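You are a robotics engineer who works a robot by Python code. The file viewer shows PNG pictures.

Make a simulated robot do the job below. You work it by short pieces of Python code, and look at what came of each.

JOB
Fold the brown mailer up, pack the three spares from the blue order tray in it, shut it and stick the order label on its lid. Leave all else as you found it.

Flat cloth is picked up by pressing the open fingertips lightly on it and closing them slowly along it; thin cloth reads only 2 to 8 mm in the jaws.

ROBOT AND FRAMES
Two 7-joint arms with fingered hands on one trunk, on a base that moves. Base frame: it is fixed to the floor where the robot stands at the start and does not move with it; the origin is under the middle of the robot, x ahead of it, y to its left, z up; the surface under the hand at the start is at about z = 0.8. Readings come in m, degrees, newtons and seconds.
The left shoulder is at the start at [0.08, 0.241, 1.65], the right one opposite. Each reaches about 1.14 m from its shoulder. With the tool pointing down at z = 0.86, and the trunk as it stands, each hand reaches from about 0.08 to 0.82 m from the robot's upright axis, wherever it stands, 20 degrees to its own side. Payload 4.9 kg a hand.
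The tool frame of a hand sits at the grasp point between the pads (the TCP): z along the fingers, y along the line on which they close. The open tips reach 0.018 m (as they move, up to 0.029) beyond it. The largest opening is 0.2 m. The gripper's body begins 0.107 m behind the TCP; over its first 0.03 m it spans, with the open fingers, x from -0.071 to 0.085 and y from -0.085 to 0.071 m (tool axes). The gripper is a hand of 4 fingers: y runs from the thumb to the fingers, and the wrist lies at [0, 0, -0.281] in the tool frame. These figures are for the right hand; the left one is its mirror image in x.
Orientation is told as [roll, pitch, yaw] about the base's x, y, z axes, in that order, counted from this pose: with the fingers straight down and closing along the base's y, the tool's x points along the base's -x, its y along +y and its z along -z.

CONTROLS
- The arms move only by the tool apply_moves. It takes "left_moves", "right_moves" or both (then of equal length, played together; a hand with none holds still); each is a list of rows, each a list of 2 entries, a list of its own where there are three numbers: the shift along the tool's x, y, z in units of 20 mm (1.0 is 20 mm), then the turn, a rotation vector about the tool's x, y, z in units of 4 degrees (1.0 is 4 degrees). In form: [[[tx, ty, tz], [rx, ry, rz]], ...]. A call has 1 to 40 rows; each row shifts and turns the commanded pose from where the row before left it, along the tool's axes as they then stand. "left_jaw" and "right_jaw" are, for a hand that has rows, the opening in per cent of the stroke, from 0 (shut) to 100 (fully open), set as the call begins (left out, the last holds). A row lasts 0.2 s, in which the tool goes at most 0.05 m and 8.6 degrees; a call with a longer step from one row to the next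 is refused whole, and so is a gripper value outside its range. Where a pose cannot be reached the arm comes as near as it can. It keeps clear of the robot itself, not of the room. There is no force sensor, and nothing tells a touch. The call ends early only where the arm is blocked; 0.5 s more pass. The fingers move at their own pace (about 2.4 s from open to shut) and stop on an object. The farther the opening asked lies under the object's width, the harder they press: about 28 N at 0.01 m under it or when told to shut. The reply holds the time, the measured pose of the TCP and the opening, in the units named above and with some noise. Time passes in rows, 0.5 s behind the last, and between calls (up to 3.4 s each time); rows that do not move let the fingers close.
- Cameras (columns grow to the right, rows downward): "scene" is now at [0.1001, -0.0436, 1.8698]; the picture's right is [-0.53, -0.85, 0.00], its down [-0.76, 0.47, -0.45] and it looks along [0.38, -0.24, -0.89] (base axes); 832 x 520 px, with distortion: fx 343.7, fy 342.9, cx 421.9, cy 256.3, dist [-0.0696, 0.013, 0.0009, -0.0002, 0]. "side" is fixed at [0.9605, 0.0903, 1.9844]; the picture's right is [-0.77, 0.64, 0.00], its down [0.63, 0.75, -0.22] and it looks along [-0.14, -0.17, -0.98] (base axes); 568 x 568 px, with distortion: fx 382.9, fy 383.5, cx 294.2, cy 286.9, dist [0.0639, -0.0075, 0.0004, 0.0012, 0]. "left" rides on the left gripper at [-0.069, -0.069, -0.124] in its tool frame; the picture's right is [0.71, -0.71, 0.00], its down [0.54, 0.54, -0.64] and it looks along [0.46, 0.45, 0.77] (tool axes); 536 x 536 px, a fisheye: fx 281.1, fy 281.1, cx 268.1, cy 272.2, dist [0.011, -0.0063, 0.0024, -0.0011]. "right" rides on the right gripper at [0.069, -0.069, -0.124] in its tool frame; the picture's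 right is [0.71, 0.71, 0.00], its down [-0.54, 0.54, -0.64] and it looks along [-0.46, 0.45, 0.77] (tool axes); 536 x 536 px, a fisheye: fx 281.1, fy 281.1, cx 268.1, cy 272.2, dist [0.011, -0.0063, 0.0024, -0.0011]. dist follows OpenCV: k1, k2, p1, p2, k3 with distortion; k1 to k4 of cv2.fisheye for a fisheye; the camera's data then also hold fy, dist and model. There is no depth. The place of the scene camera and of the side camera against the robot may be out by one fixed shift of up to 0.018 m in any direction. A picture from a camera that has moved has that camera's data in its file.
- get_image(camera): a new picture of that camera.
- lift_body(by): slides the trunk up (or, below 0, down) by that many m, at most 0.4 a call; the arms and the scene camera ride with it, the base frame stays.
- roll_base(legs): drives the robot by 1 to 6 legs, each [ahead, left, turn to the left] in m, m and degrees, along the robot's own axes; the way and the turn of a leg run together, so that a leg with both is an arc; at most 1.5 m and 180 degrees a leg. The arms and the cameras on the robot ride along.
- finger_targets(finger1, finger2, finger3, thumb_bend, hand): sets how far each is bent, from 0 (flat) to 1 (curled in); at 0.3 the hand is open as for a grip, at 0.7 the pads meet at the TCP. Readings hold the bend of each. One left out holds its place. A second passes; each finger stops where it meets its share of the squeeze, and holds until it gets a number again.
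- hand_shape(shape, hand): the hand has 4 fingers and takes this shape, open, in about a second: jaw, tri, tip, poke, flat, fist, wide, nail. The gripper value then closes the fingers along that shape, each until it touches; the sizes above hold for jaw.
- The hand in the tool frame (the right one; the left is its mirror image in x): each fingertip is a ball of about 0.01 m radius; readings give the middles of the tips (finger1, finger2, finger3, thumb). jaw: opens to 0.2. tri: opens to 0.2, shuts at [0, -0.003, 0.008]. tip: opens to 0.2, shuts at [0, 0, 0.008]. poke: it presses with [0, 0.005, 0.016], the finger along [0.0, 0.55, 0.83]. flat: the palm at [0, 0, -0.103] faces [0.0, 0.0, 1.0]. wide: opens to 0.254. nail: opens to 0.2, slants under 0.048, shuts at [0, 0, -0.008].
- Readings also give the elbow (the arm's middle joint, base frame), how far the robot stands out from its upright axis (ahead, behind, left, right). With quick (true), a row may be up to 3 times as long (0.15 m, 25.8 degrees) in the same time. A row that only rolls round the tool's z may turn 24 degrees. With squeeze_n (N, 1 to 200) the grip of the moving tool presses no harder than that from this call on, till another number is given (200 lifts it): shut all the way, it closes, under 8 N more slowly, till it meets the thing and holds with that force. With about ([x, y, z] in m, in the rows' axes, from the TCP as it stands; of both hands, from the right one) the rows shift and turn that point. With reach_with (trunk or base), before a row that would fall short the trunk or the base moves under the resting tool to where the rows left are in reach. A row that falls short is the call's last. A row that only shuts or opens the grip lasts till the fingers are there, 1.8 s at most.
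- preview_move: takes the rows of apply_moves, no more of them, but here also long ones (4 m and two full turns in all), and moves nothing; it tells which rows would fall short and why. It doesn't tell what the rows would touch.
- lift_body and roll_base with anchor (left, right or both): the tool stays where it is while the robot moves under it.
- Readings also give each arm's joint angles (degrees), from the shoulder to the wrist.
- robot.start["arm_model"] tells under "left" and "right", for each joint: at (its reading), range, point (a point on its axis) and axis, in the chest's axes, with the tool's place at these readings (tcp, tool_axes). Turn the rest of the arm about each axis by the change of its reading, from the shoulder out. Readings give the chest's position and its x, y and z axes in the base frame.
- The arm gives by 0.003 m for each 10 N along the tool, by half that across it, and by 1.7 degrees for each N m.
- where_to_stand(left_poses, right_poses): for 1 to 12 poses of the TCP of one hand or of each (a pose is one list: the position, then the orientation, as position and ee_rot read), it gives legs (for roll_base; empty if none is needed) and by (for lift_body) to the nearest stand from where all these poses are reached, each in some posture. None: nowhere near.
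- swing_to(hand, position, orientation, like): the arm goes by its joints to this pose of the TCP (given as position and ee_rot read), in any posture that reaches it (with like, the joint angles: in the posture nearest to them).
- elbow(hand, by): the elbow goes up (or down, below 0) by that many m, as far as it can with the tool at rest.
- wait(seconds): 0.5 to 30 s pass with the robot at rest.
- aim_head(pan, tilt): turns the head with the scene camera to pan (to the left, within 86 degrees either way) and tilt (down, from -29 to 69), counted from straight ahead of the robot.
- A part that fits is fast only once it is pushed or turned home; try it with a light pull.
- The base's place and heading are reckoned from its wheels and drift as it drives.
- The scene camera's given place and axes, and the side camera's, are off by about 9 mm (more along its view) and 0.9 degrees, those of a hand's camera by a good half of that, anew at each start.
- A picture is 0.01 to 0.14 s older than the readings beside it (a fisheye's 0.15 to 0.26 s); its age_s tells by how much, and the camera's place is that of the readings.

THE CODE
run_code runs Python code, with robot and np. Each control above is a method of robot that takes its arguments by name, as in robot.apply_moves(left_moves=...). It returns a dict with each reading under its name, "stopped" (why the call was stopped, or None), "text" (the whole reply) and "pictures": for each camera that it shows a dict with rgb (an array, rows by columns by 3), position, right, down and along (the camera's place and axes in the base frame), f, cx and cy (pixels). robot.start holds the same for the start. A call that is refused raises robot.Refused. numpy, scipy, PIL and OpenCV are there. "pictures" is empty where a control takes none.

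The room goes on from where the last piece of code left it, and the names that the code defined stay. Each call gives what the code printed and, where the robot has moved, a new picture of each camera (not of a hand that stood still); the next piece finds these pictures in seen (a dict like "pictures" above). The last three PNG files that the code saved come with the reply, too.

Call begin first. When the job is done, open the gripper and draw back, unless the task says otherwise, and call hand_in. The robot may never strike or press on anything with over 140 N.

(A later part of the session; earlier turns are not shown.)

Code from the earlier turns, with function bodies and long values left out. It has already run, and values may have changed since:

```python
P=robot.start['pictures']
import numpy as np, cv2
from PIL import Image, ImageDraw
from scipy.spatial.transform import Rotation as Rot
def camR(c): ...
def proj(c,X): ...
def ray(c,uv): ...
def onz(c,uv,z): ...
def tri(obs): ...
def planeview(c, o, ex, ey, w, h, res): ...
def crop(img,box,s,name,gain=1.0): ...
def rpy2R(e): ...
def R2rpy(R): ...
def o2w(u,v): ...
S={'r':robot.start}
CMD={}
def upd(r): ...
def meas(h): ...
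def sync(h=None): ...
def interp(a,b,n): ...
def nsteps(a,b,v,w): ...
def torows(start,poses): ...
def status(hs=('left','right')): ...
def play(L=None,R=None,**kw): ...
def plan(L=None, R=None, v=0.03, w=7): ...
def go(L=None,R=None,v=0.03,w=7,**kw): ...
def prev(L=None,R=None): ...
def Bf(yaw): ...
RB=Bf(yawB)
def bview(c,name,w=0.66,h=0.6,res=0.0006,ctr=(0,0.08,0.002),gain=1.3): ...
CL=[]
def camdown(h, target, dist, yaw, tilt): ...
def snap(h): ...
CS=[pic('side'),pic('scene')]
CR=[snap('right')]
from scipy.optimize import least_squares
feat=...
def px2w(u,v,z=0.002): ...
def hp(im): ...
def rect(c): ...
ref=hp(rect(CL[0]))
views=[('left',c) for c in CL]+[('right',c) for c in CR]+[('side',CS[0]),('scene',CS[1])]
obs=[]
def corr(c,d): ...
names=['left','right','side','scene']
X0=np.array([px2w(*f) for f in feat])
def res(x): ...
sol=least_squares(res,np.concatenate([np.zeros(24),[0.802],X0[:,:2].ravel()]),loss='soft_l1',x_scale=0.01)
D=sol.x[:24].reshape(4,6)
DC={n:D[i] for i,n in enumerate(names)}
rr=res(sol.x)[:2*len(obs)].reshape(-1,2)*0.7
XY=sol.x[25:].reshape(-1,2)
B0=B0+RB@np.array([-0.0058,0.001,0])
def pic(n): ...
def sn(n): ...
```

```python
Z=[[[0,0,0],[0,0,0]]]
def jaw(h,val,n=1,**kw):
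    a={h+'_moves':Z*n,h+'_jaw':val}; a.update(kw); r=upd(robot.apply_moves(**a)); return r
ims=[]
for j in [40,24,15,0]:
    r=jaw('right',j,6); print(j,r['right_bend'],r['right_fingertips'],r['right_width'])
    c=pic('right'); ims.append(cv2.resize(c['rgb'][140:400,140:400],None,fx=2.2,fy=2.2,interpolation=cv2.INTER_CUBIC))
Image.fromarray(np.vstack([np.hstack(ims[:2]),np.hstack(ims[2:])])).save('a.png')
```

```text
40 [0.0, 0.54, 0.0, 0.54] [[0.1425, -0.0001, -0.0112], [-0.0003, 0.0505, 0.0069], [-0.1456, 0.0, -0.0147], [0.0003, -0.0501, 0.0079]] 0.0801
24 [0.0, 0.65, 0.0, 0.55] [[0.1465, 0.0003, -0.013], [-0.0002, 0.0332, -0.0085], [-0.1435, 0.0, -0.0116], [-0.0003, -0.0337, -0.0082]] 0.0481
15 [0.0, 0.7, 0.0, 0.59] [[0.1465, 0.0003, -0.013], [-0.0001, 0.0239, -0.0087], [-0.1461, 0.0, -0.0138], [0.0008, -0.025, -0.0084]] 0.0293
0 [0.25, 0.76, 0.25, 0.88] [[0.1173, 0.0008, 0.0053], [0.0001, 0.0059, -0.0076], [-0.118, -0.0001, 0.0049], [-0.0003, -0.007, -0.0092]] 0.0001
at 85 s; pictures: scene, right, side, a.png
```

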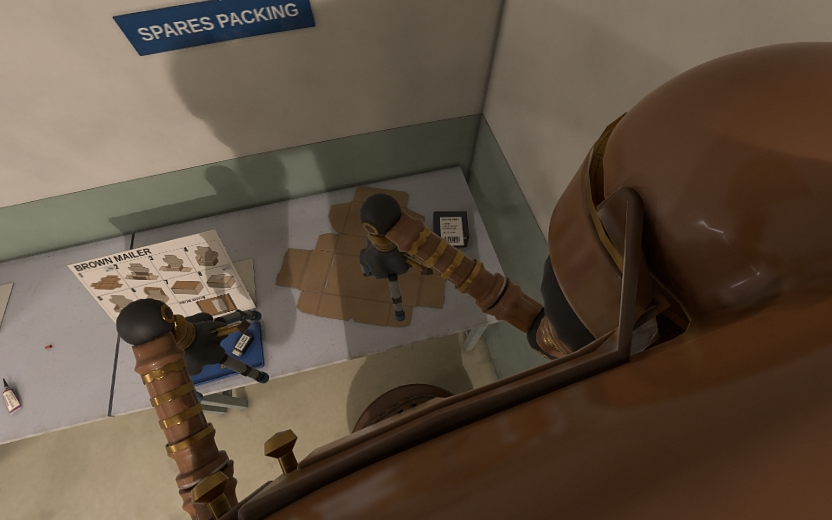

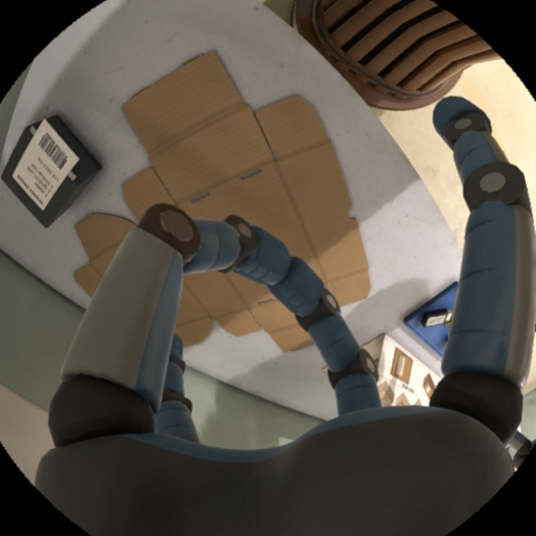

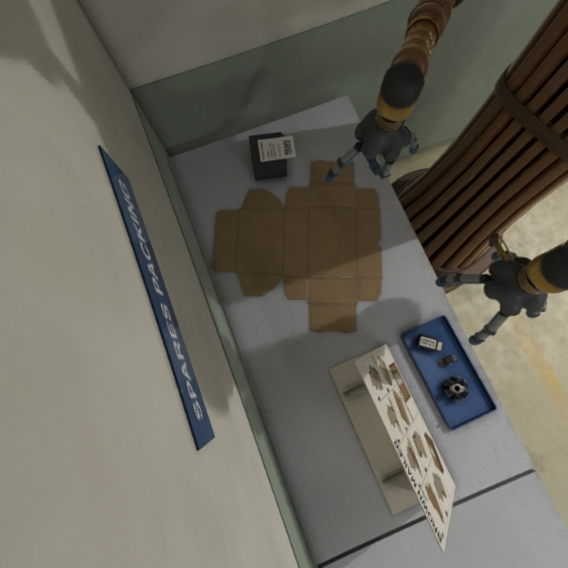

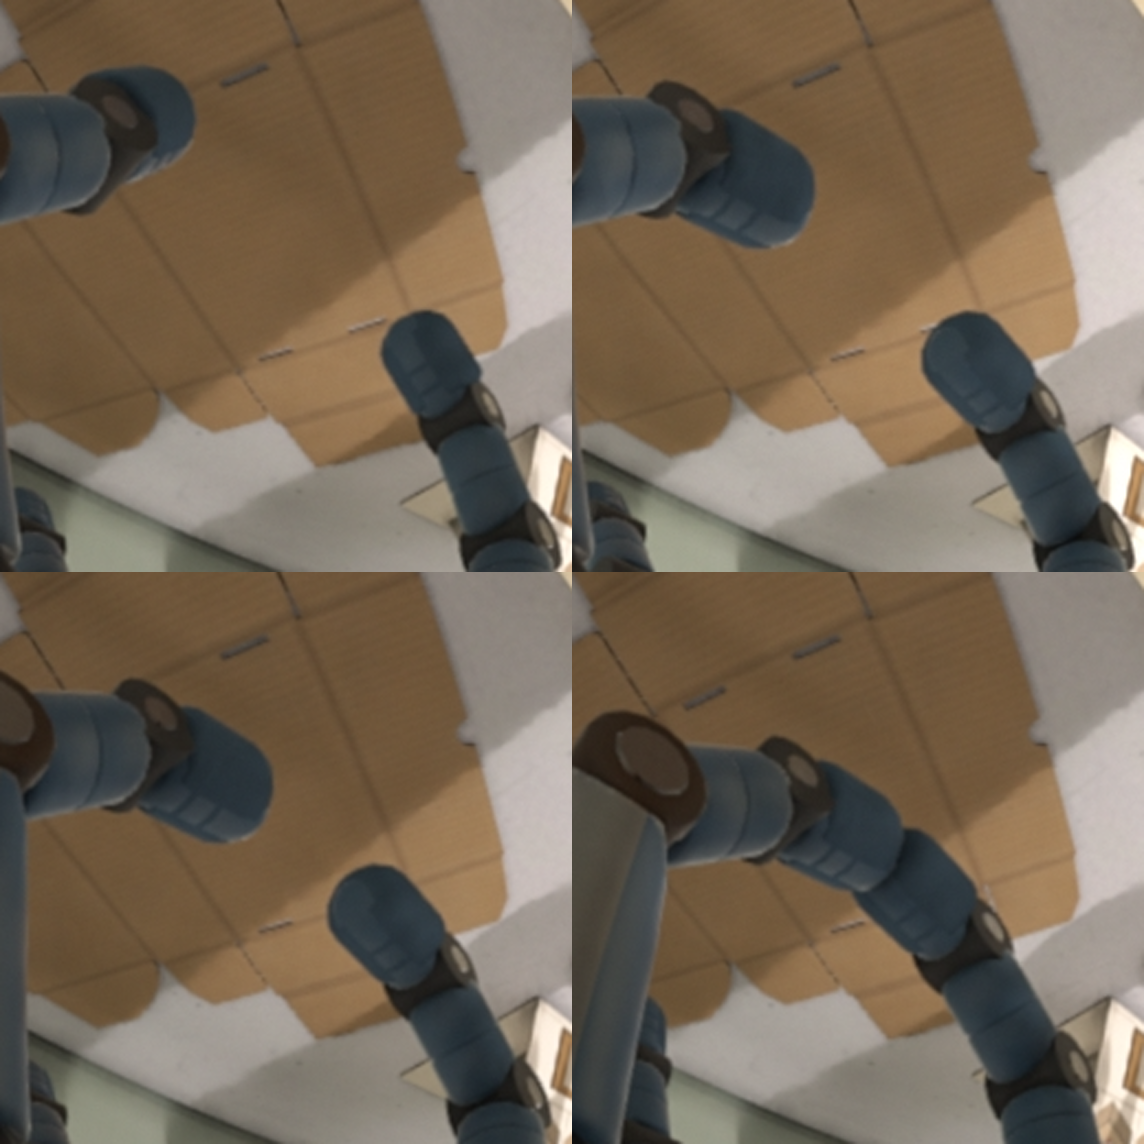

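```python
upd(robot.hand_shape(shape='jaw',hand='right'))
r=upd(robot.roll_base(legs=[[0.052,0.162,0],[0,0,-36]])); print(r['text'])
r=upd(robot.lift_body(by=0.06)); sync(); status()
```

```text
t: 88.5
left_position: [0.5862, 0.0872, 1.0471]
left_ee_rot: [0.0, 0.2, -95.3]
left_width: 0.2
left_shape: jaw
left_bend: [0.3, 0.3, 0.3, 0.3]
left_fingertips: [[-0.1101, 0.0005, 0.0081], [0.0001, 0.1101, 0.0086], [0.1101, -0.0002, 0.0084], [0.0002, -0.1097, 0.0079]]
left_joint angles: [-60.0, -9.5, 55.2, 118.9, 8.5, -113.1, 38.5]
left_elbow: [0.2946, 0.3593, 1.2053]
right_position: [0.3016, -0.2607, 1.0488]
right_ee_rot: [-0.2, 0.2, -55.1]
right_width: 0.2
right_shape: jaw
right_bend: [0.3, 0.3, 0.3, 0.3]
right_fingertips: [[0.1083, 0.0007, 0.0074], [0.0004, 0.1099, 0.0092], [-0.1106, -0.0002, 0.0077], [-0.0001, -0.1095, 0.0085]]
right_joint angles: [101.7, 20.0, -121.8, 122.7, 18.0, -110.9, -41.8]
right_elbow: [-0.0971, -0.1978, 1.2229]
trunk travel left (down, up): [-0.668, 0.172]
robot x, y, heading: [0.051, 0.1658, -35.2]
stands out: [0.589, 0.3, 0.364, 0.458]
chest position: [0.0535, 0.1582, 1.6489]
chest axes: [[0.8171, -0.5765, -0.0022], [0.5765, 0.8171, 0.0009], [0.0013, -0.002, 1.0]]
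head pan, tilt: [-32.0, 62.9]
L p [0.5879 0.0906 1.1082] rpy [0.0, -0.1, -95.2] err mm [0. 0. 0.] deg [0. 0. 0.] w 0.2 q [-60.1, -9.6, 55.4, 118.9, 8.7, -113.0, 38.5]
R p [ 0.3026 -0.2593  1.1097] rpy [-0.3, 0.0, -55.0] err mm [0. 0. 0.] deg [0. 0. 0.] w 0.2 q [101.4, 20.1, -121.7, 122.6, 18.0, -110.9, -41.8]
at 90 s; pictures: scene, right, left, side
```

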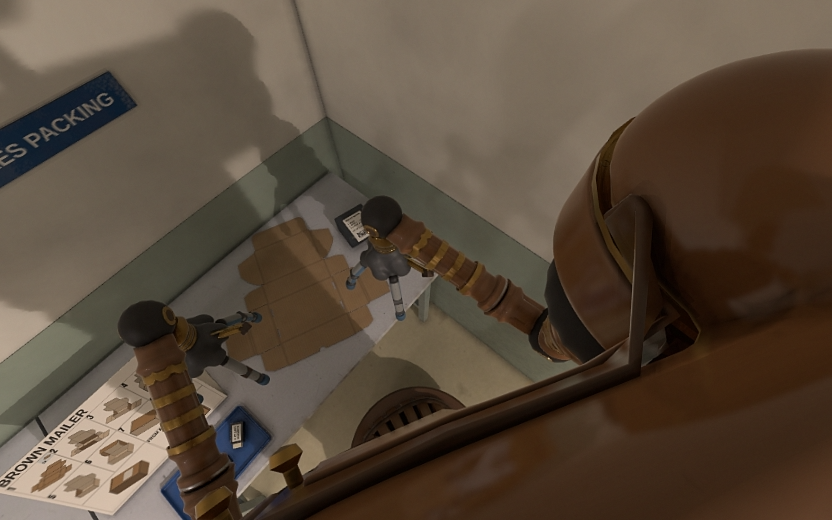

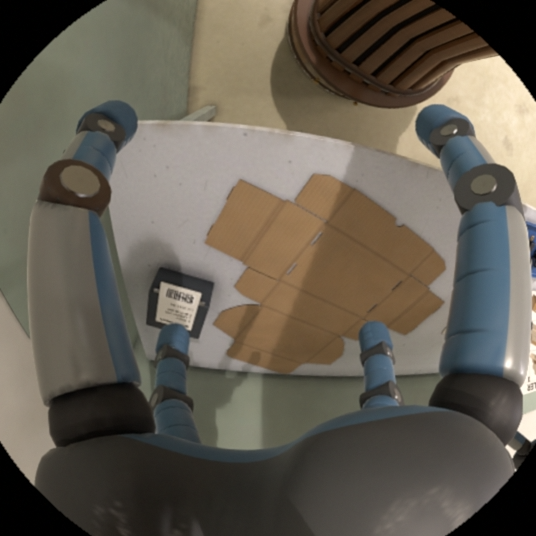

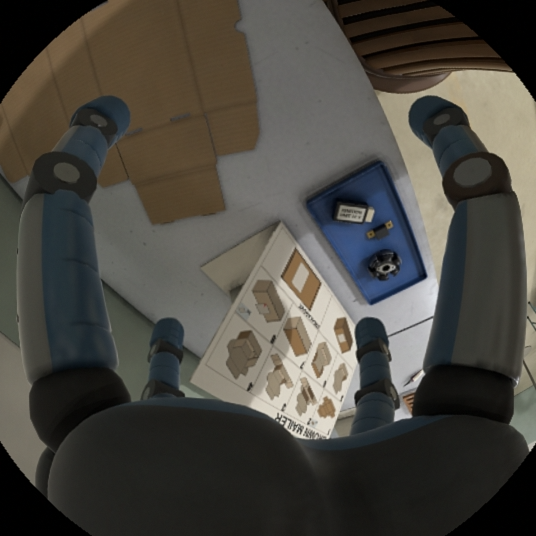

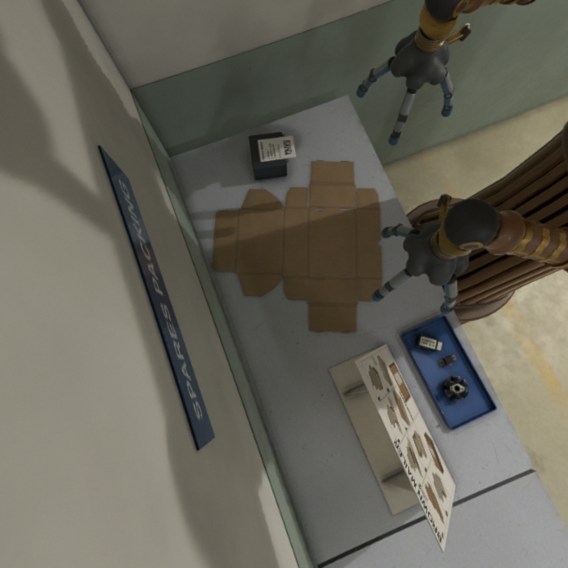

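```python
box = r'''
BOX={'o':B0.copy(),'yaw':-41.0}
def RBx(): return Bf(BOX['yaw'])
def W(u,v=None,w=None):
    if v is None: u,v,w=u
    return BOX['o']+RBx()@np.array([u,v,w],float)
def toB(p): return RBx().T@(np.array(p)-BOX['o'])
def rotabout(p,ax,deg):
    R=Rot.from_rotvec(np.radians(deg)*np.array(ax,float)).as_matrix(); T=np.eye(4); T[:3,:3]=R; T[:3,3]=np.array(p)-R@np.array(p); return T
ANG={}
def panels(A=None):
    A=dict(ANG,**(A or {})); g=lambda k:A.get(k,0); out={}
    def add(n,T,pts): out[n]=(T[:3,:3]@np.array([[a,b,0] for a,b in pts]).T).T+T[:3,3]
    I=np.eye(4); add('base',I,[(-.1205,-.079),(.1205,-.079),(.1205,.079),(-.1205,.079)])
    TF=rotabout([0,-.079,0],[-1,0,0],g('F')); TB=rotabout([0,.079,0],[1,0,0],g('B'))
    add('F',TF,[(-.1185,-.079),(.1185,-.079),(.1185,-.158),(.01,-.158),(0,-.149),(-.01,-.158),(-.1185,-.158)])
    add('B',TB,[(-.1185,.079),(.1185,.079),(.1185,.160),(-.1185,.160)])
    TL=TB@rotabout([0,.160,0],[1,0,0],g('L')); add('L',TL,[(-.111,.160),(.111,.160),(.111,.310),(-.111,.310)])
    TT=TL@rotabout([0,.310,0],[1,0,0],g('T')); add('T',TT,[(-.105,.310),(.105,.310),(.105,.372),(.092,.385),(-.092,.385),(-.105,.372)])
    for s,n in((1,'r'),(-1,'l')):
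        ax=[0,-s,0]
        add('eF'+n,TF@rotabout([s*.1185,0,0],ax,g('eF'+n)),[(s*.1185,-.081),(s*.1925,-.082),(s*.1925,-.141),(s*.166,-.153),(s*.1185,-.155)])
        add('eB'+n,TB@rotabout([s*.1185,0,0],ax,g('eB'+n)),[(s*.1185,.081),(s*.1925,.082),(s*.1925,.141),(s*.166,.153),(s*.1185,.155)])
        TS=rotabout([s*.1205,0,0],ax,g('S'+n)); add('S'+n,TS,[(s*.1205,-.079),(s*.204,-.079),(s*.204,.079),(s*.1205,.079)])
        TI=TS@rotabout([s*.204,0,0],ax,g('I'+n)/2)@rotabout([s*.211,0,0],ax,g('I'+n)/2)
        add('I'+n,TI,[(s*.211,-.074),(s*.290,-.073),(s*.290,.073),(s*.211,.074)])
        add('D'+n,TL@rotabout([s*.111,0,0],ax,g('D'+n)),[(s*.111,.163),(s*.137,.175),(s*.16,.198),(s*.183,.232),(s*.183,.281),(s*.111,.305)])
        for t in(1,-1): add('slot%s%d'%(n,t),I,[(s*.1125,t*.025),(s*.1175,t*.025),(s*.1175,t*.057),(s*.1125,t*.057)])
    return out
def overlay(c,name=None,box=None,s=2,A=None,gain=1.3,draw=True,pts=None,only=None):
    img=np.clip(c['rgb'].astype(float)*gain,0,255).astype(np.uint8)
    if box is None: box=(0,0,img.shape[1],img.shape[0])
    im=Image.fromarray(img).crop(box); im=im.resize((int(im.width*s),int(im.height*s)),Image.BICUBIC); d=ImageDraw.Draw(im)
    f=lambda X:(proj(c,X)+0.5-np.array(box[:2]))*s
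    if draw:
        for n,p in panels(A).items():
            if only and n not in only: continue
            for i in range(len(p)):
                q=np.linspace(p[i],p[(i+1)%len(p)],8); uv=f(np.array([W(x) for x in q]))
                d.line([tuple(x) for x in uv],fill=(0,255,255) if n[0] in 'eIDT' else (255,40,40),width=1)
    for p in (pts or []):
        x,y=f(np.array(p)); d.ellipse([x-3,y-3,x+3,y+3],outline=(255,255,0))
    if name: im.save(name)
    return np.array(im)
def around(c,ctr=(0,0.05,0.04),rad=0.3):
    p=W(ctr); uv=proj(c,p); r=rad/np.linalg.norm(p-np.array(c['position']))*c['f']
    return (int(uv[0]-r),int(uv[1]-r),int(uv[0]+r),int(uv[1]+r))
def look(name='a.png',ctr=(0,0.05,0.04),rad=0.3,draw=False,A=None,size=700,cams=None):
    ims=[]
    for k in ['scene','side']:
        c=cams[k] if cams else pic(k); b=around(c,ctr,rad); im=overlay(c,None,b,size/(b[2]-b[0]),A,1.6,draw); ims.append(cv2.resize(im,(size,size))); LAST[k]=c
    Image.fromarray(np.hstack(ims)).save(name)
LAST={}
'''
open('b.py','w').write(box); exec(box)
upd(robot.aim_head(pan=-2,tilt=63))
look('a.png',draw=True,rad=0.36)
Image.fromarray(np.hstack([overlay(pic('left'),s=1.6),overlay(pic('right'),s=1.6)])).save('b.png')
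```

```text
at 91 s; pictures: scene, side, a.png, b.png
```

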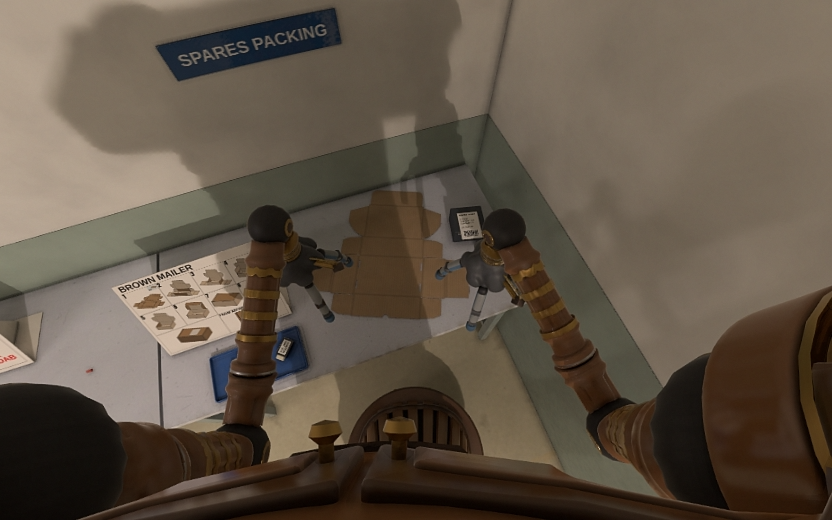

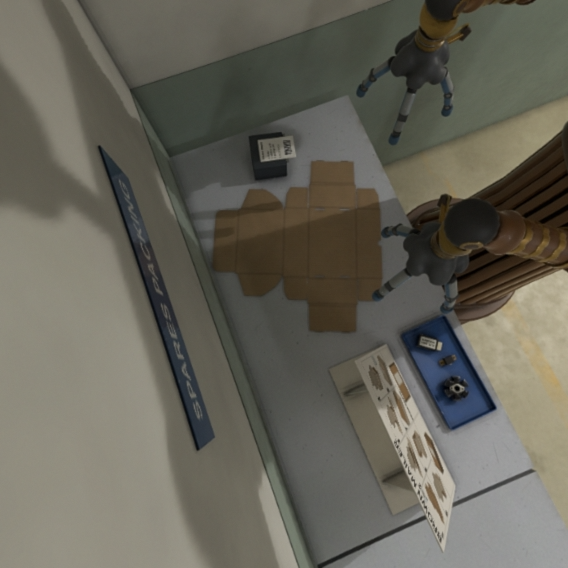

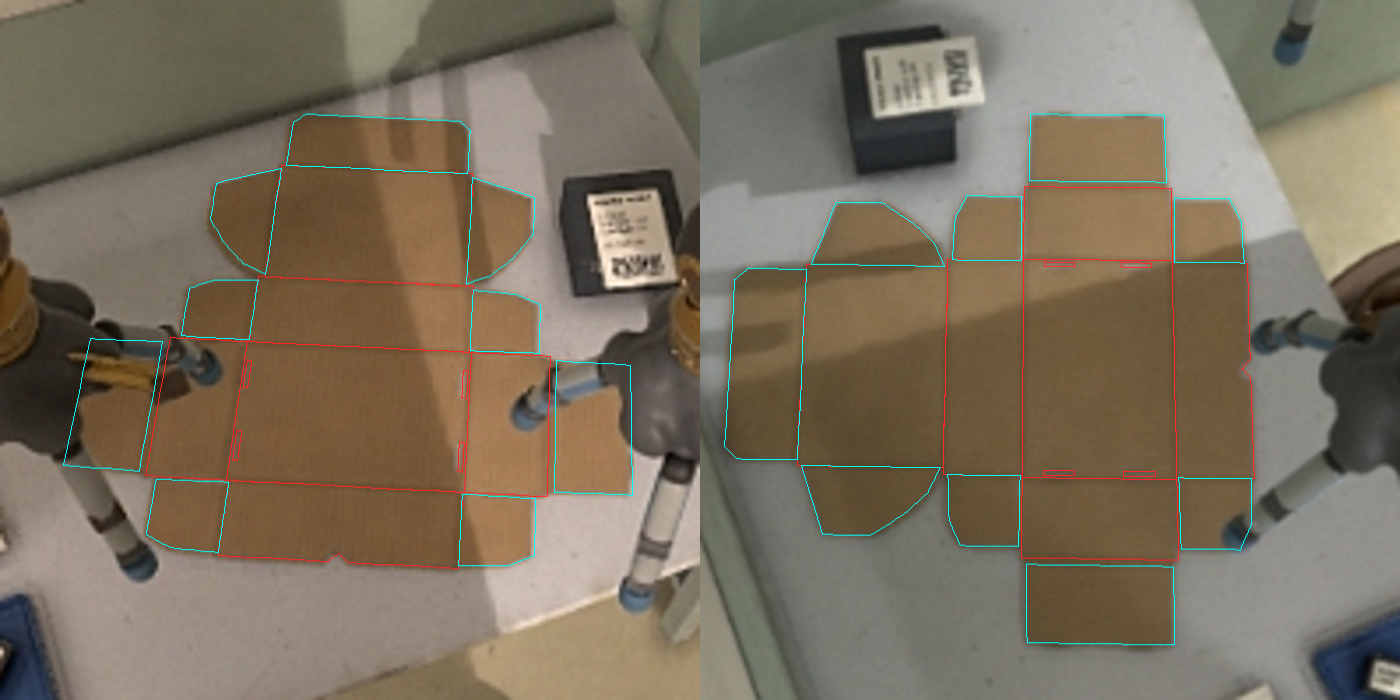

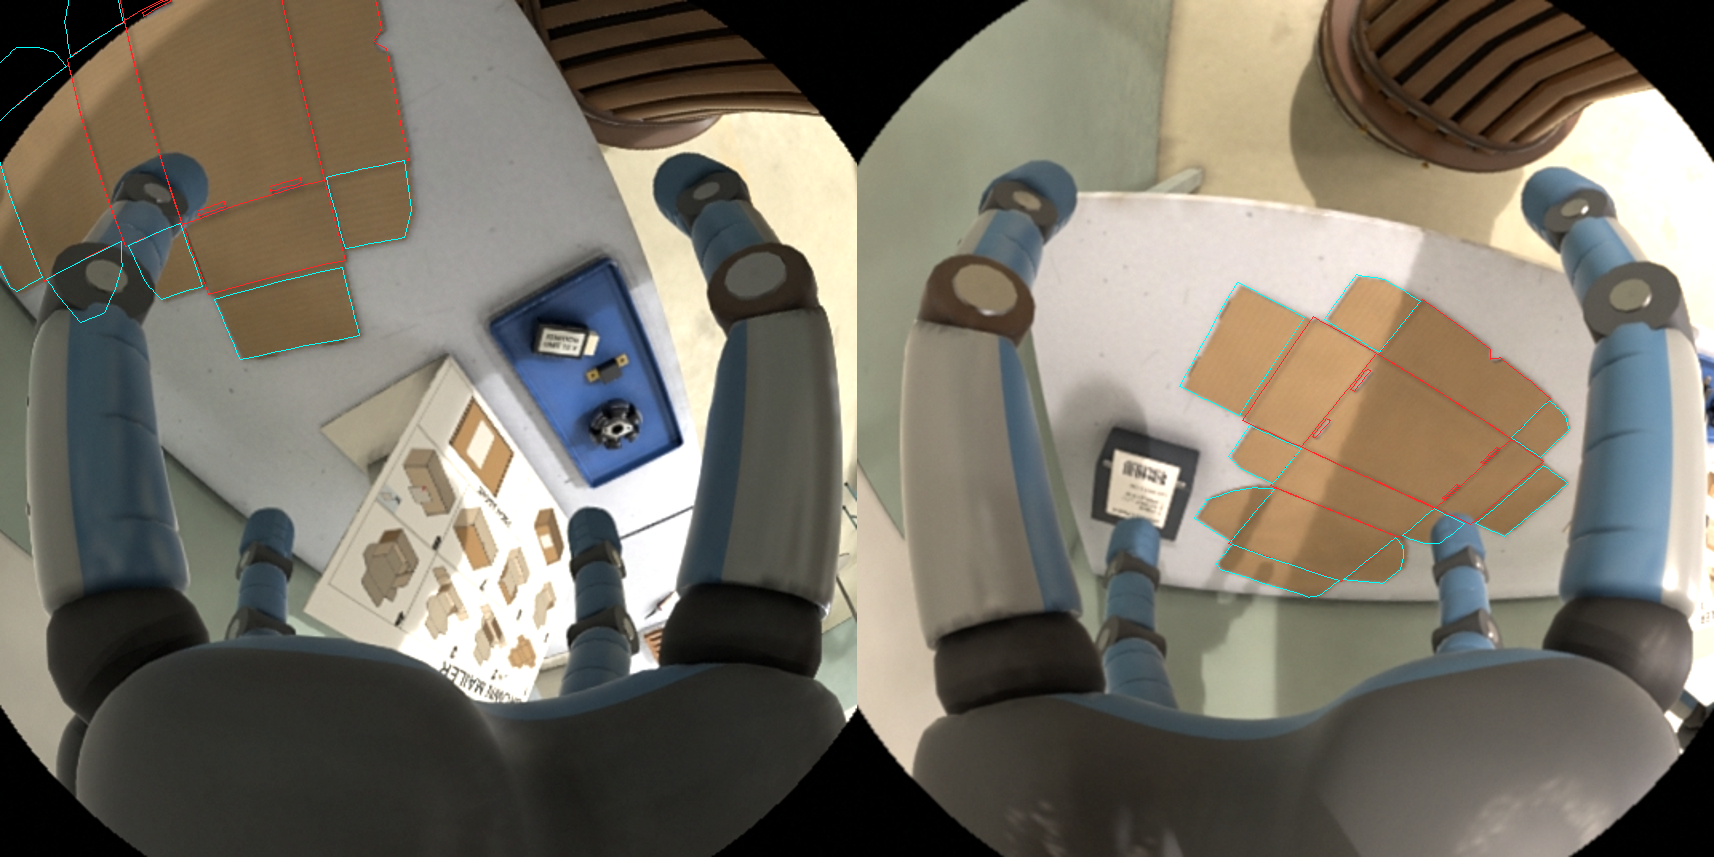

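```python
hh = r'''
def H(yaw,tdir=(0,0),tilt=0):
    # tool pointing down with yaw in the box frame (0: y=-u, x=-v), then tilted so the fingers point toward tdir
    R=rpy2R([0,0,BOX['yaw']+yaw])
    if tilt:
        d=RBx()@np.array([tdir[0],tdir[1],0.]); d/=np.linalg.norm(d)
        R=Rot.from_rotvec(np.radians(tilt)*np.cross([0,0,-1.],d)).as_matrix()@R
    return R
def PB(p,R,off=(0,0,0)):
    return (W(p)-R@np.array(off,float),R)
def tips(h):
    p,R=meas(h); return np.array([toB(p+R@np.array(t)) for t in S['r'][h+'_fingertips']])
Z=[[[0,0,0],[0,0,0]]]
def jaw(h,val,n=1,**kw):
    a={h+'_moves':Z*n,h+'_jaw':val}; a.update(kw); return upd(robot.apply_moves(**a))
def shape(h,s): return upd(robot.hand_shape(shape=s,hand=h))
def fing(h,f1=None,f2=None,f3=None,th=None):
    a={k:v for k,v in dict(finger1=f1,finger2=f2,finger3=f3,thumb_bend=th).items() if v is not None}
    return upd(robot.finger_targets(hand=h,**a))
def st(hs=('left','right')):
    r=S['r']
    for h in hs:
        p,R=meas(h); e=RBx().T@(p-CMD[h][0])*1000; a=RBx().T@np.degrees(Rot.from_matrix(R@CMD[h][1].T).as_rotvec())
        print(h[0].upper(),'tcpB',np.round(toB(p),4),'err',np.round(e,1),np.round(a,1),'w',r[h+'_width'],'q',np.round(r[h+'_joint angles']).astype(int),'elb',np.round(toB(r[h+'_elbow']),2))
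        print('   tips',np.round(tips(h)*1000,1).tolist(),r[h+'_bend'])
'''
open('hh.py','w').write(hh); exec(hh)
tr=PB((0.12,-0.12,0.16),H(90)); tl=PB((-0.13,-0.12,0.19),H(-135,(1,0),42))
prev(L=tl,R=tr)
```

```text
every row is in reach
left fingertips at the last pose, as now bent (base frame): [[0.492, 0.027, 1.036], [0.609, -0.075, 1.036], [0.685, 0.012, 0.932], [0.568, 0.114, 0.932]]
right fingertips at the last pose, as now bent (base frame): [[0.358, -0.246, 0.953], [0.346, -0.092, 0.952], [0.501, -0.081, 0.953], [0.512, -0.236, 0.953]]
at 91 s; pictures: scene, side
```

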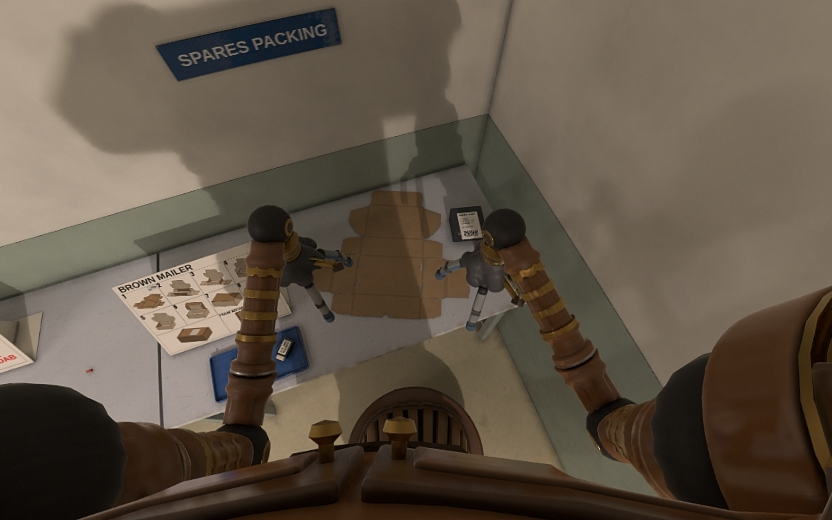

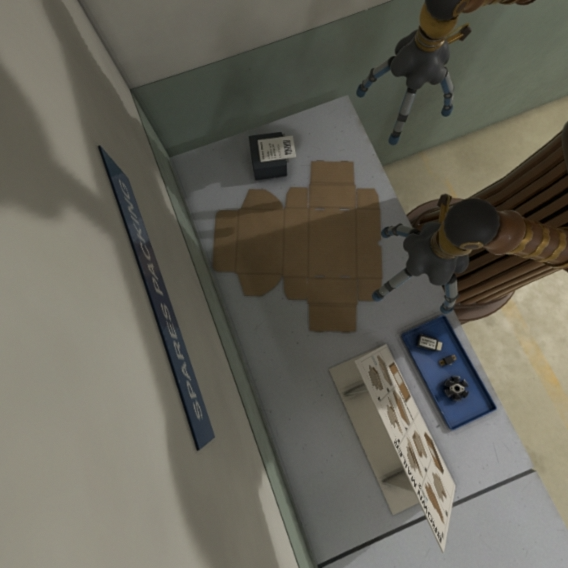

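```python
tr=PB((0.15,-0.12,0.19),H(90)); tl=PB((-0.09,-0.12,0.21),H(-225,(1,0),42))
go(L=[PB((-0.12,-0.14,0.27),H(-140)),tl],R=[PB((0.2,-0.13,0.25),H(40)),tr],v=0.04,w=8); st()
ims=[]
def sideview():
    c=pic('left'); p,R=meas('right')
    im=planeview(c,p+R@np.array([0,0,-0.06]),R[:,1],R[:,2],0.30,0.2,0.0005)
    im=np.clip(im*1.4,0,255).astype(np.uint8)
    for k in range(-3,4): cv2.line(im,(300+k*100,0),(300+k*100,400),(255,255,0),1)
    for k in range(0,4): cv2.line(im,(0,320-k*100),(600,320-k*100),(255,255,0),1)
    return im
shape('right','nail'); ims.append(sideview())
jaw('right',45,6); ims.append(sideview())
jaw('right',20,6); ims.append(sideview())
shape('right','tip'); jaw('right',0,1); ims.append(sideview())
shape('right','poke'); upd(robot.wait(seconds=1)); ims.append(sideview()); print(S['r']['right_fingertips'])
shape('right','flat'); upd(robot.wait(seconds=1)); ims.append(sideview()); print(S['r']['right_fingertips'])
Image.fromarray(np.vstack([np.hstack(ims[0:2]),np.hstack(ims[2:4]),np.hstack(ims[4:6])])).save('a.png')
```

```text
L tcpB [-0.0877 -0.1211  0.2092] err [ 2.3 -1.1 -0.8] [-0.1 -0.1  0. ] w 0.2 q [ -95  -27   78   88   69  -79 -133] elb [-0.32 -0.53  0.51]
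   tips [[-139.8, -199.5, 151.4], [-24.2, -198.8, 255.3], [-24.5, -43.0, 254.9], [-139.9, -43.6, 151.2]] [0.3, 0.3, 0.3, 0.3]
R tcpB [ 0.1515 -0.1204  0.1906] err [ 1.5 -0.4  0.6] [-0.1  0.2 -0.1] w 0.2 q [  50   42 -114   99   38  -81 -110] elb [ 0.53 -0.28  0.57]
   tips [[259.8, -121.3, 182.8], [151.7, -230.3, 181.6], [40.9, -120.0, 183.3], [151.5, -10.9, 181.9]] [0.3, 0.3, 0.3, 0.3]
[[0.0341, 0.0003, -0.0392], [-0.0005, 0.0351, -0.0383], [-0.0344, -0.0005, -0.0397], [-0.0004, 0.0003, 0.0088]]
[[0.0324, 0.0051, 0.0195], [-0.0004, 0.0353, 0.0188], [-0.0318, 0.003, 0.0189], [-0.0002, 0.0258, -0.0083]]
at 116 s; pictures: scene, right, left, side, a.png
```

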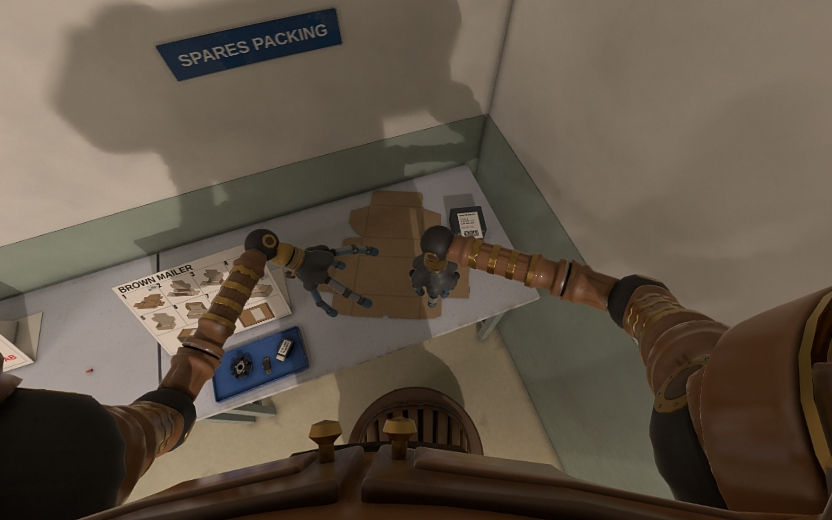

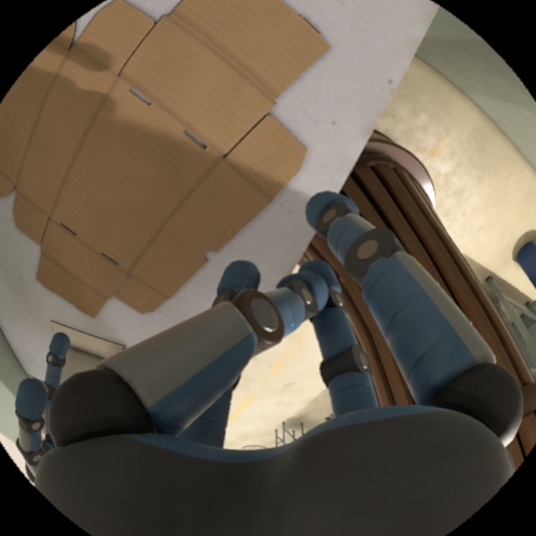

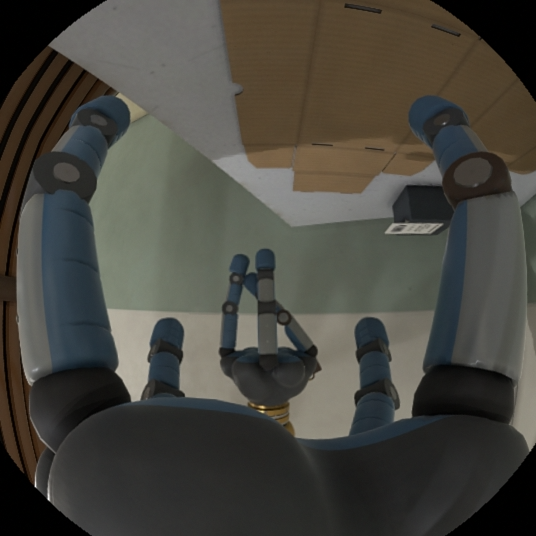

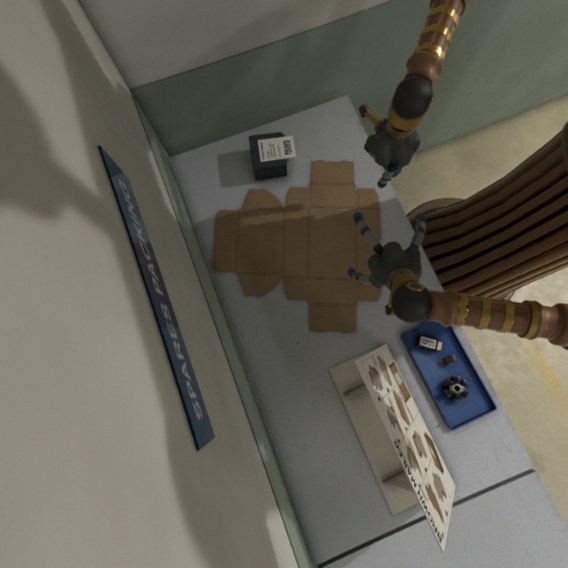

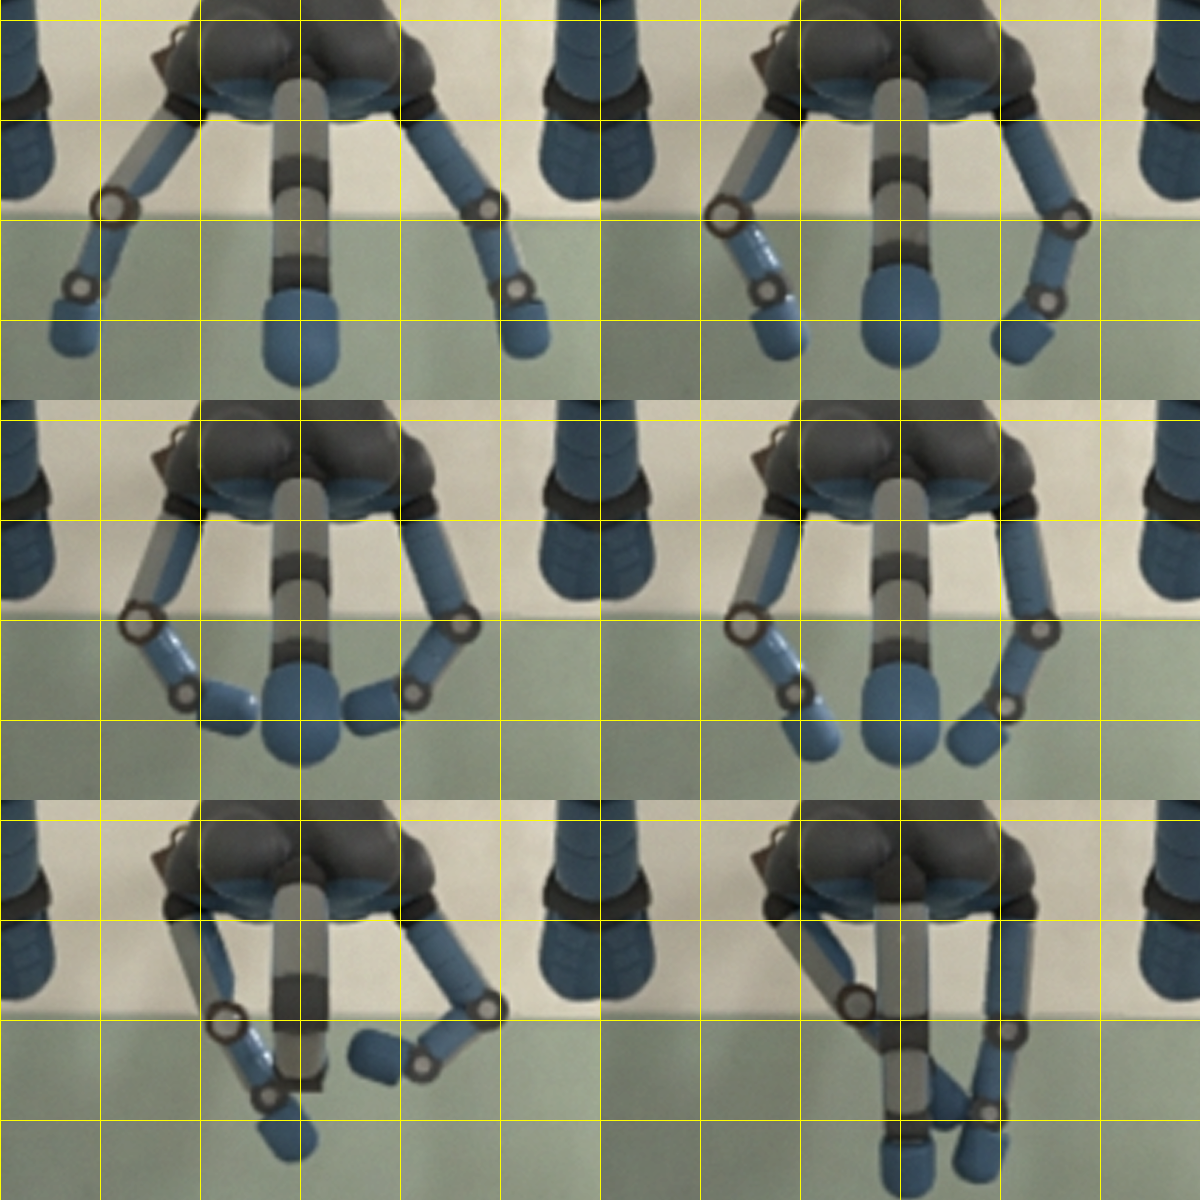

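```python
shape('right','jaw'); jaw('right',25,4); shape('left','poke')
go(L=[PB((-0.12,-0.2,0.2),H(-160,(1,1),20)),PB((-0.08,-0.24,0.12),H(-90,(0,1),38))],R=[PB((0.12,-0.03,0.15),H(45)),PB((0.055,0.025,0.04),H(45))],v=0.04,w=8); st()
for z in [0.028,0.024,0.022,0.020,0.018,0.016,0.014]:
    go(R=PB((0.055,0.025,z),H(45)),v=0.004)
    p,R=meas('right'); print(z,round(toB(p)[2],4),np.round(tips('right')[:,2],4),np.array(S['r']['right_fingertips'])[:,2])
    if tips('right')[:,2].mean()-(z-0.008)>0.003: break
look()
```

```text
L tcpB [-0.0782 -0.241   0.1191] err [ 1.8 -1.  -0.9] [ 0.2 -0.1 -0.1] w 0.0 q [ -6 -35  -6 105 -11 -32  11] elb [-0.12 -0.79  0.52]
   tips [[-43.9, -265.2, 149.5], [-78.0, -237.5, 170.2], [-112.4, -264.7, 149.3], [-77.8, -236.1, 112.9]] [0.75, 0.75, 0.75, 0.82]
R tcpB [0.0542 0.0244 0.0418] err [-0.8 -0.6  1.8] [0.  0.  0.2] w 0.0482 q [ -2  40 -73  32  47 -56 -89] elb [ 0.27 -0.23  0.58]
   tips [[78.4, 0.2, 34.2], [29.8, -0.7, 33.7], [29.6, 49.4, 33.9], [79.0, 49.2, 32.8]] [0.6, 0.6, 0.6, 0.61]
0.028 0.0297 [0.0222 0.0216 0.0217 0.0207] [0.0076 0.0081 0.0079 0.009 ]
0.024 0.0257 [0.0182 0.0176 0.0177 0.0167] [0.0076 0.0081 0.0079 0.009 ]
0.022 0.0243 [0.0167 0.0162 0.0164 0.0153] [0.0076 0.0081 0.0079 0.009 ]
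0.02 0.022 [0.0145 0.0138 0.014  0.0131] [0.0076 0.0081 0.0079 0.009 ]
0.018 0.0225 [0.0141 0.0142 0.0146 0.0151] [0.0084 0.0083 0.0079 0.0074]
at 131 s; pictures: scene, right, left, side, a.png
```

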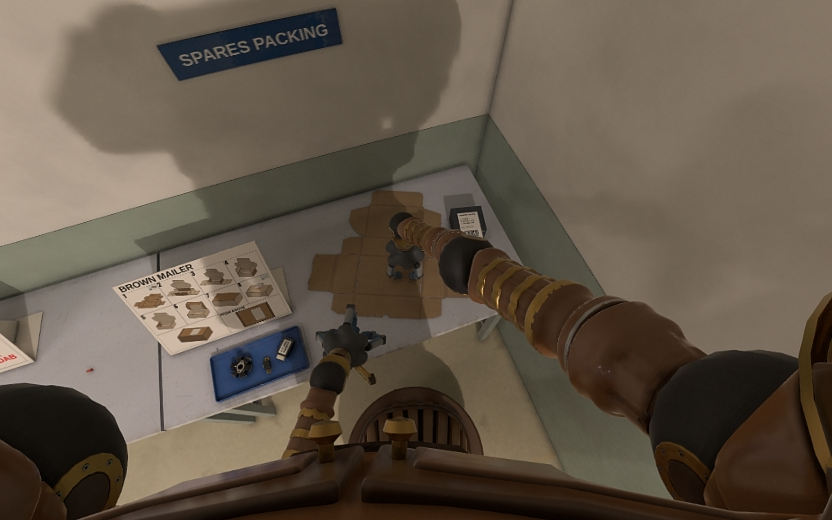

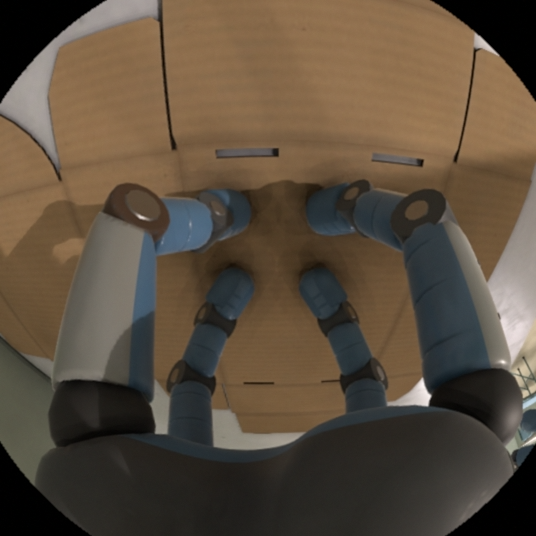

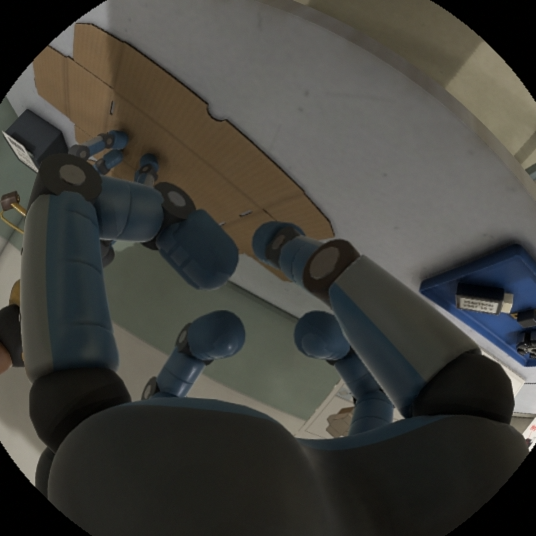

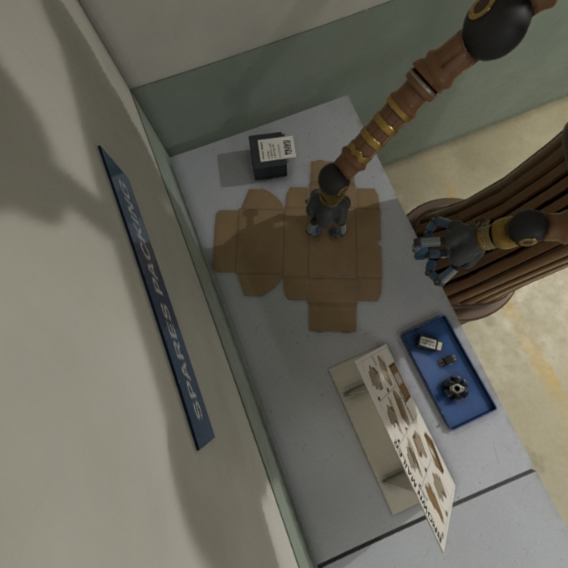

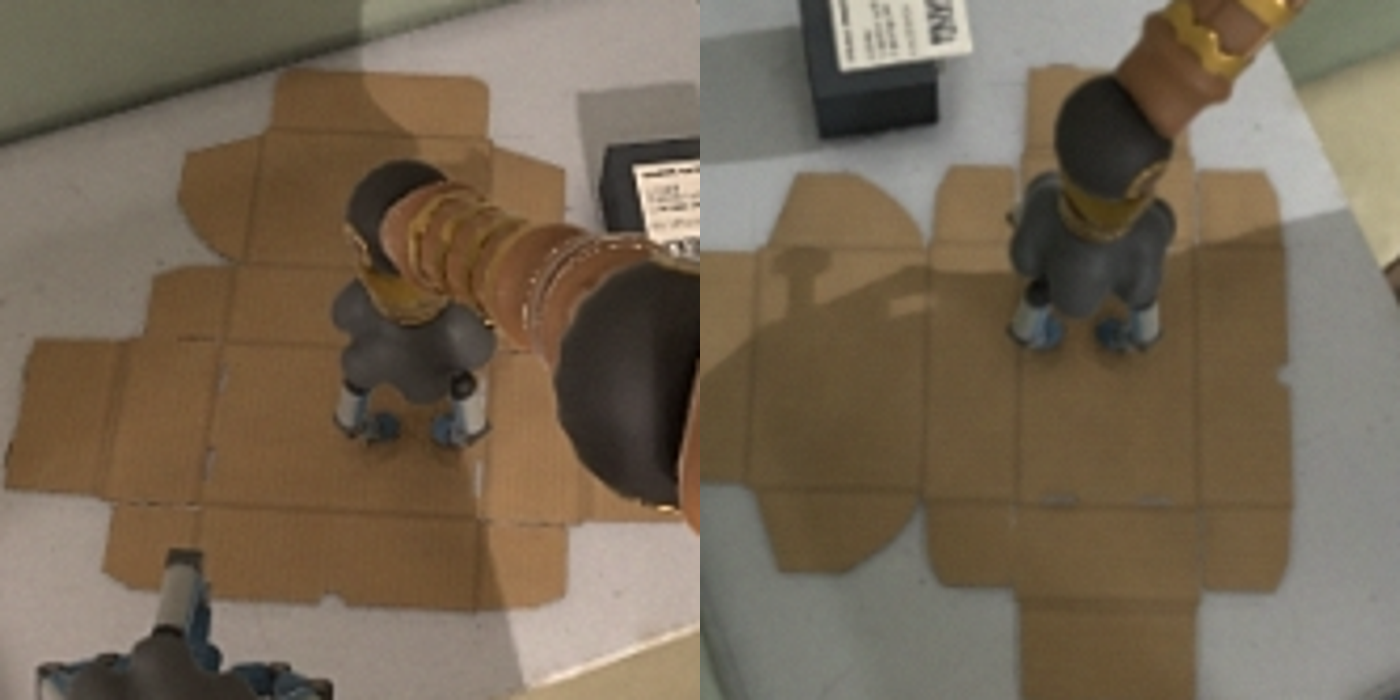

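```python
go(R=PB((0.055,0.025,0.04),H(45)),v=0.01)
upd(robot.lift_body(by=-0.14,anchor='both')); print(S['r']['stopped'],S['r']['chest position']); sync(); 
go(R=PB((0.055,0.025,0.035),H(45)),v=0.01); st()
for z in [0.024,0.022,0.020,0.018]:
    go(R=PB((0.055,0.025,z),H(45)),v=0.004)
    p,R=meas('right'); print(z,round(toB(p)[2],4),np.round(tips('right')[:,2],4))
TH=np.array([0,0.0,0.0085]); print(S['r']['left_fingertips'])
Rs=H(-90,(0,1),38)
go(L=PB((-0.07,-0.19,0.03),Rs,TH),v=0.02)
e0=tips('left')[3][2]-0.03
for z in np.arange(0.018,0.002,-0.002):
    go(L=PB((-0.07,-0.19,z),Rs,TH),v=0.004); t=tips('left')[3]; print(round(z,4),np.round(t,4),S['r']['left_fingertips'][3],round(toB(meas('left')[0])[2]-toB(CMD['left'][0])[2],4))
    if t[2]-z-e0>0.0025: break
st()
```

```text
None [0.0535, 0.1604, 1.5692]
L tcpB [-0.0791 -0.239   0.1195] err [-0.3  0.2 -0.4] [-0.  -0.1  0.1] w 0.0 q [ -8 -40  -6 127 -10 -49   9] elb [-0.13 -0.82  0.4 ]
   tips [[-44.8, -263.2, 149.9], [-78.9, -235.5, 170.6], [-113.3, -262.7, 149.7], [-78.7, -234.1, 113.3]] [0.75, 0.75, 0.75, 0.82]
R tcpB [0.0527 0.0263 0.0349] err [-2.3  1.3 -0.1] [0.  0.  0.2] w 0.0499 q [ 17  41 -82  67  41 -78 -78] elb [ 0.37 -0.22  0.43]
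   tips [[77.7, 1.5, 27.0], [28.7, 1.2, 26.2], [27.8, 51.1, 27.3], [77.0, 50.4, 27.5]] [0.6, 0.6, 0.6, 0.6]
0.024 0.0236 [0.0158 0.015  0.0159 0.0161]
0.022 0.0228 [0.0148 0.0146 0.0153 0.0154]
0.02 0.0223 [0.0143 0.0144 0.0148 0.0149]
0.018 0.0223 [0.0142 0.0145 0.0149 0.0148]
[[-0.0344, -0.0002, -0.0388], [-0.0003, 0.0343, -0.038], [0.0341, 0.0, -0.0385], [-0.0004, 0.0, 0.0079]]
0.018 [-0.0681 -0.1926  0.0176] [-0.0004, 0.0, 0.0079] -0.0008
0.016 [-0.069  -0.191   0.0164] [-0.0004, 0.0, 0.0079] 0.0
0.014 [-0.0699 -0.1907  0.0143] [-0.0004, 0.0, 0.0079] -0.0001
0.012 [-0.0684 -0.1908  0.0109] [-0.0004, 0.0, 0.0079] -0.0015
0.01 [-0.0694 -0.1922  0.0097] [-0.0004, 0.0, 0.0079] -0.0007
0.008 [-0.0706 -0.1897  0.0092] [0.0, 0.0018, 0.0079] -0.0003
0.006 [-0.0705 -0.1916  0.0075] [0.0005, 0.0014, 0.007] -0.0005
0.004 [-0.0697 -0.1898  0.0081] [-0.0002, 0.0033, 0.0071] 0.001
L tcpB [-0.0699 -0.1968  0.0117] err [ 0.1 -1.6  1. ] [-0.1 -0.   0.1] w 0.0 q [ -6 -31  -7 108 -11 -40  11] elb [-0.12 -0.76  0.37]
   tips [[-35.5, -220.7, 42.2], [-69.6, -193.1, 62.8], [-104.0, -220.5, 42.1], [-69.7, -189.8, 8.1]] [0.75, 0.75, 0.75, 0.8]
R tcpB [0.0545 0.0259 0.0221] err [-0.5  0.9  4.1] [-0.  -0.1 -0.1] w 0.052 q [ 16  40 -81  64  41 -76 -79] elb [ 0.37 -0.22  0.43]
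   tips [[78.3, 0.7, 14.2], [30.2, 0.3, 14.6], [30.3, 50.6, 13.6], [79.6, 50.6, 14.0]] [0.6, 0.6, 0.6, 0.59]
at 146 s; pictures: scene, left, side
```

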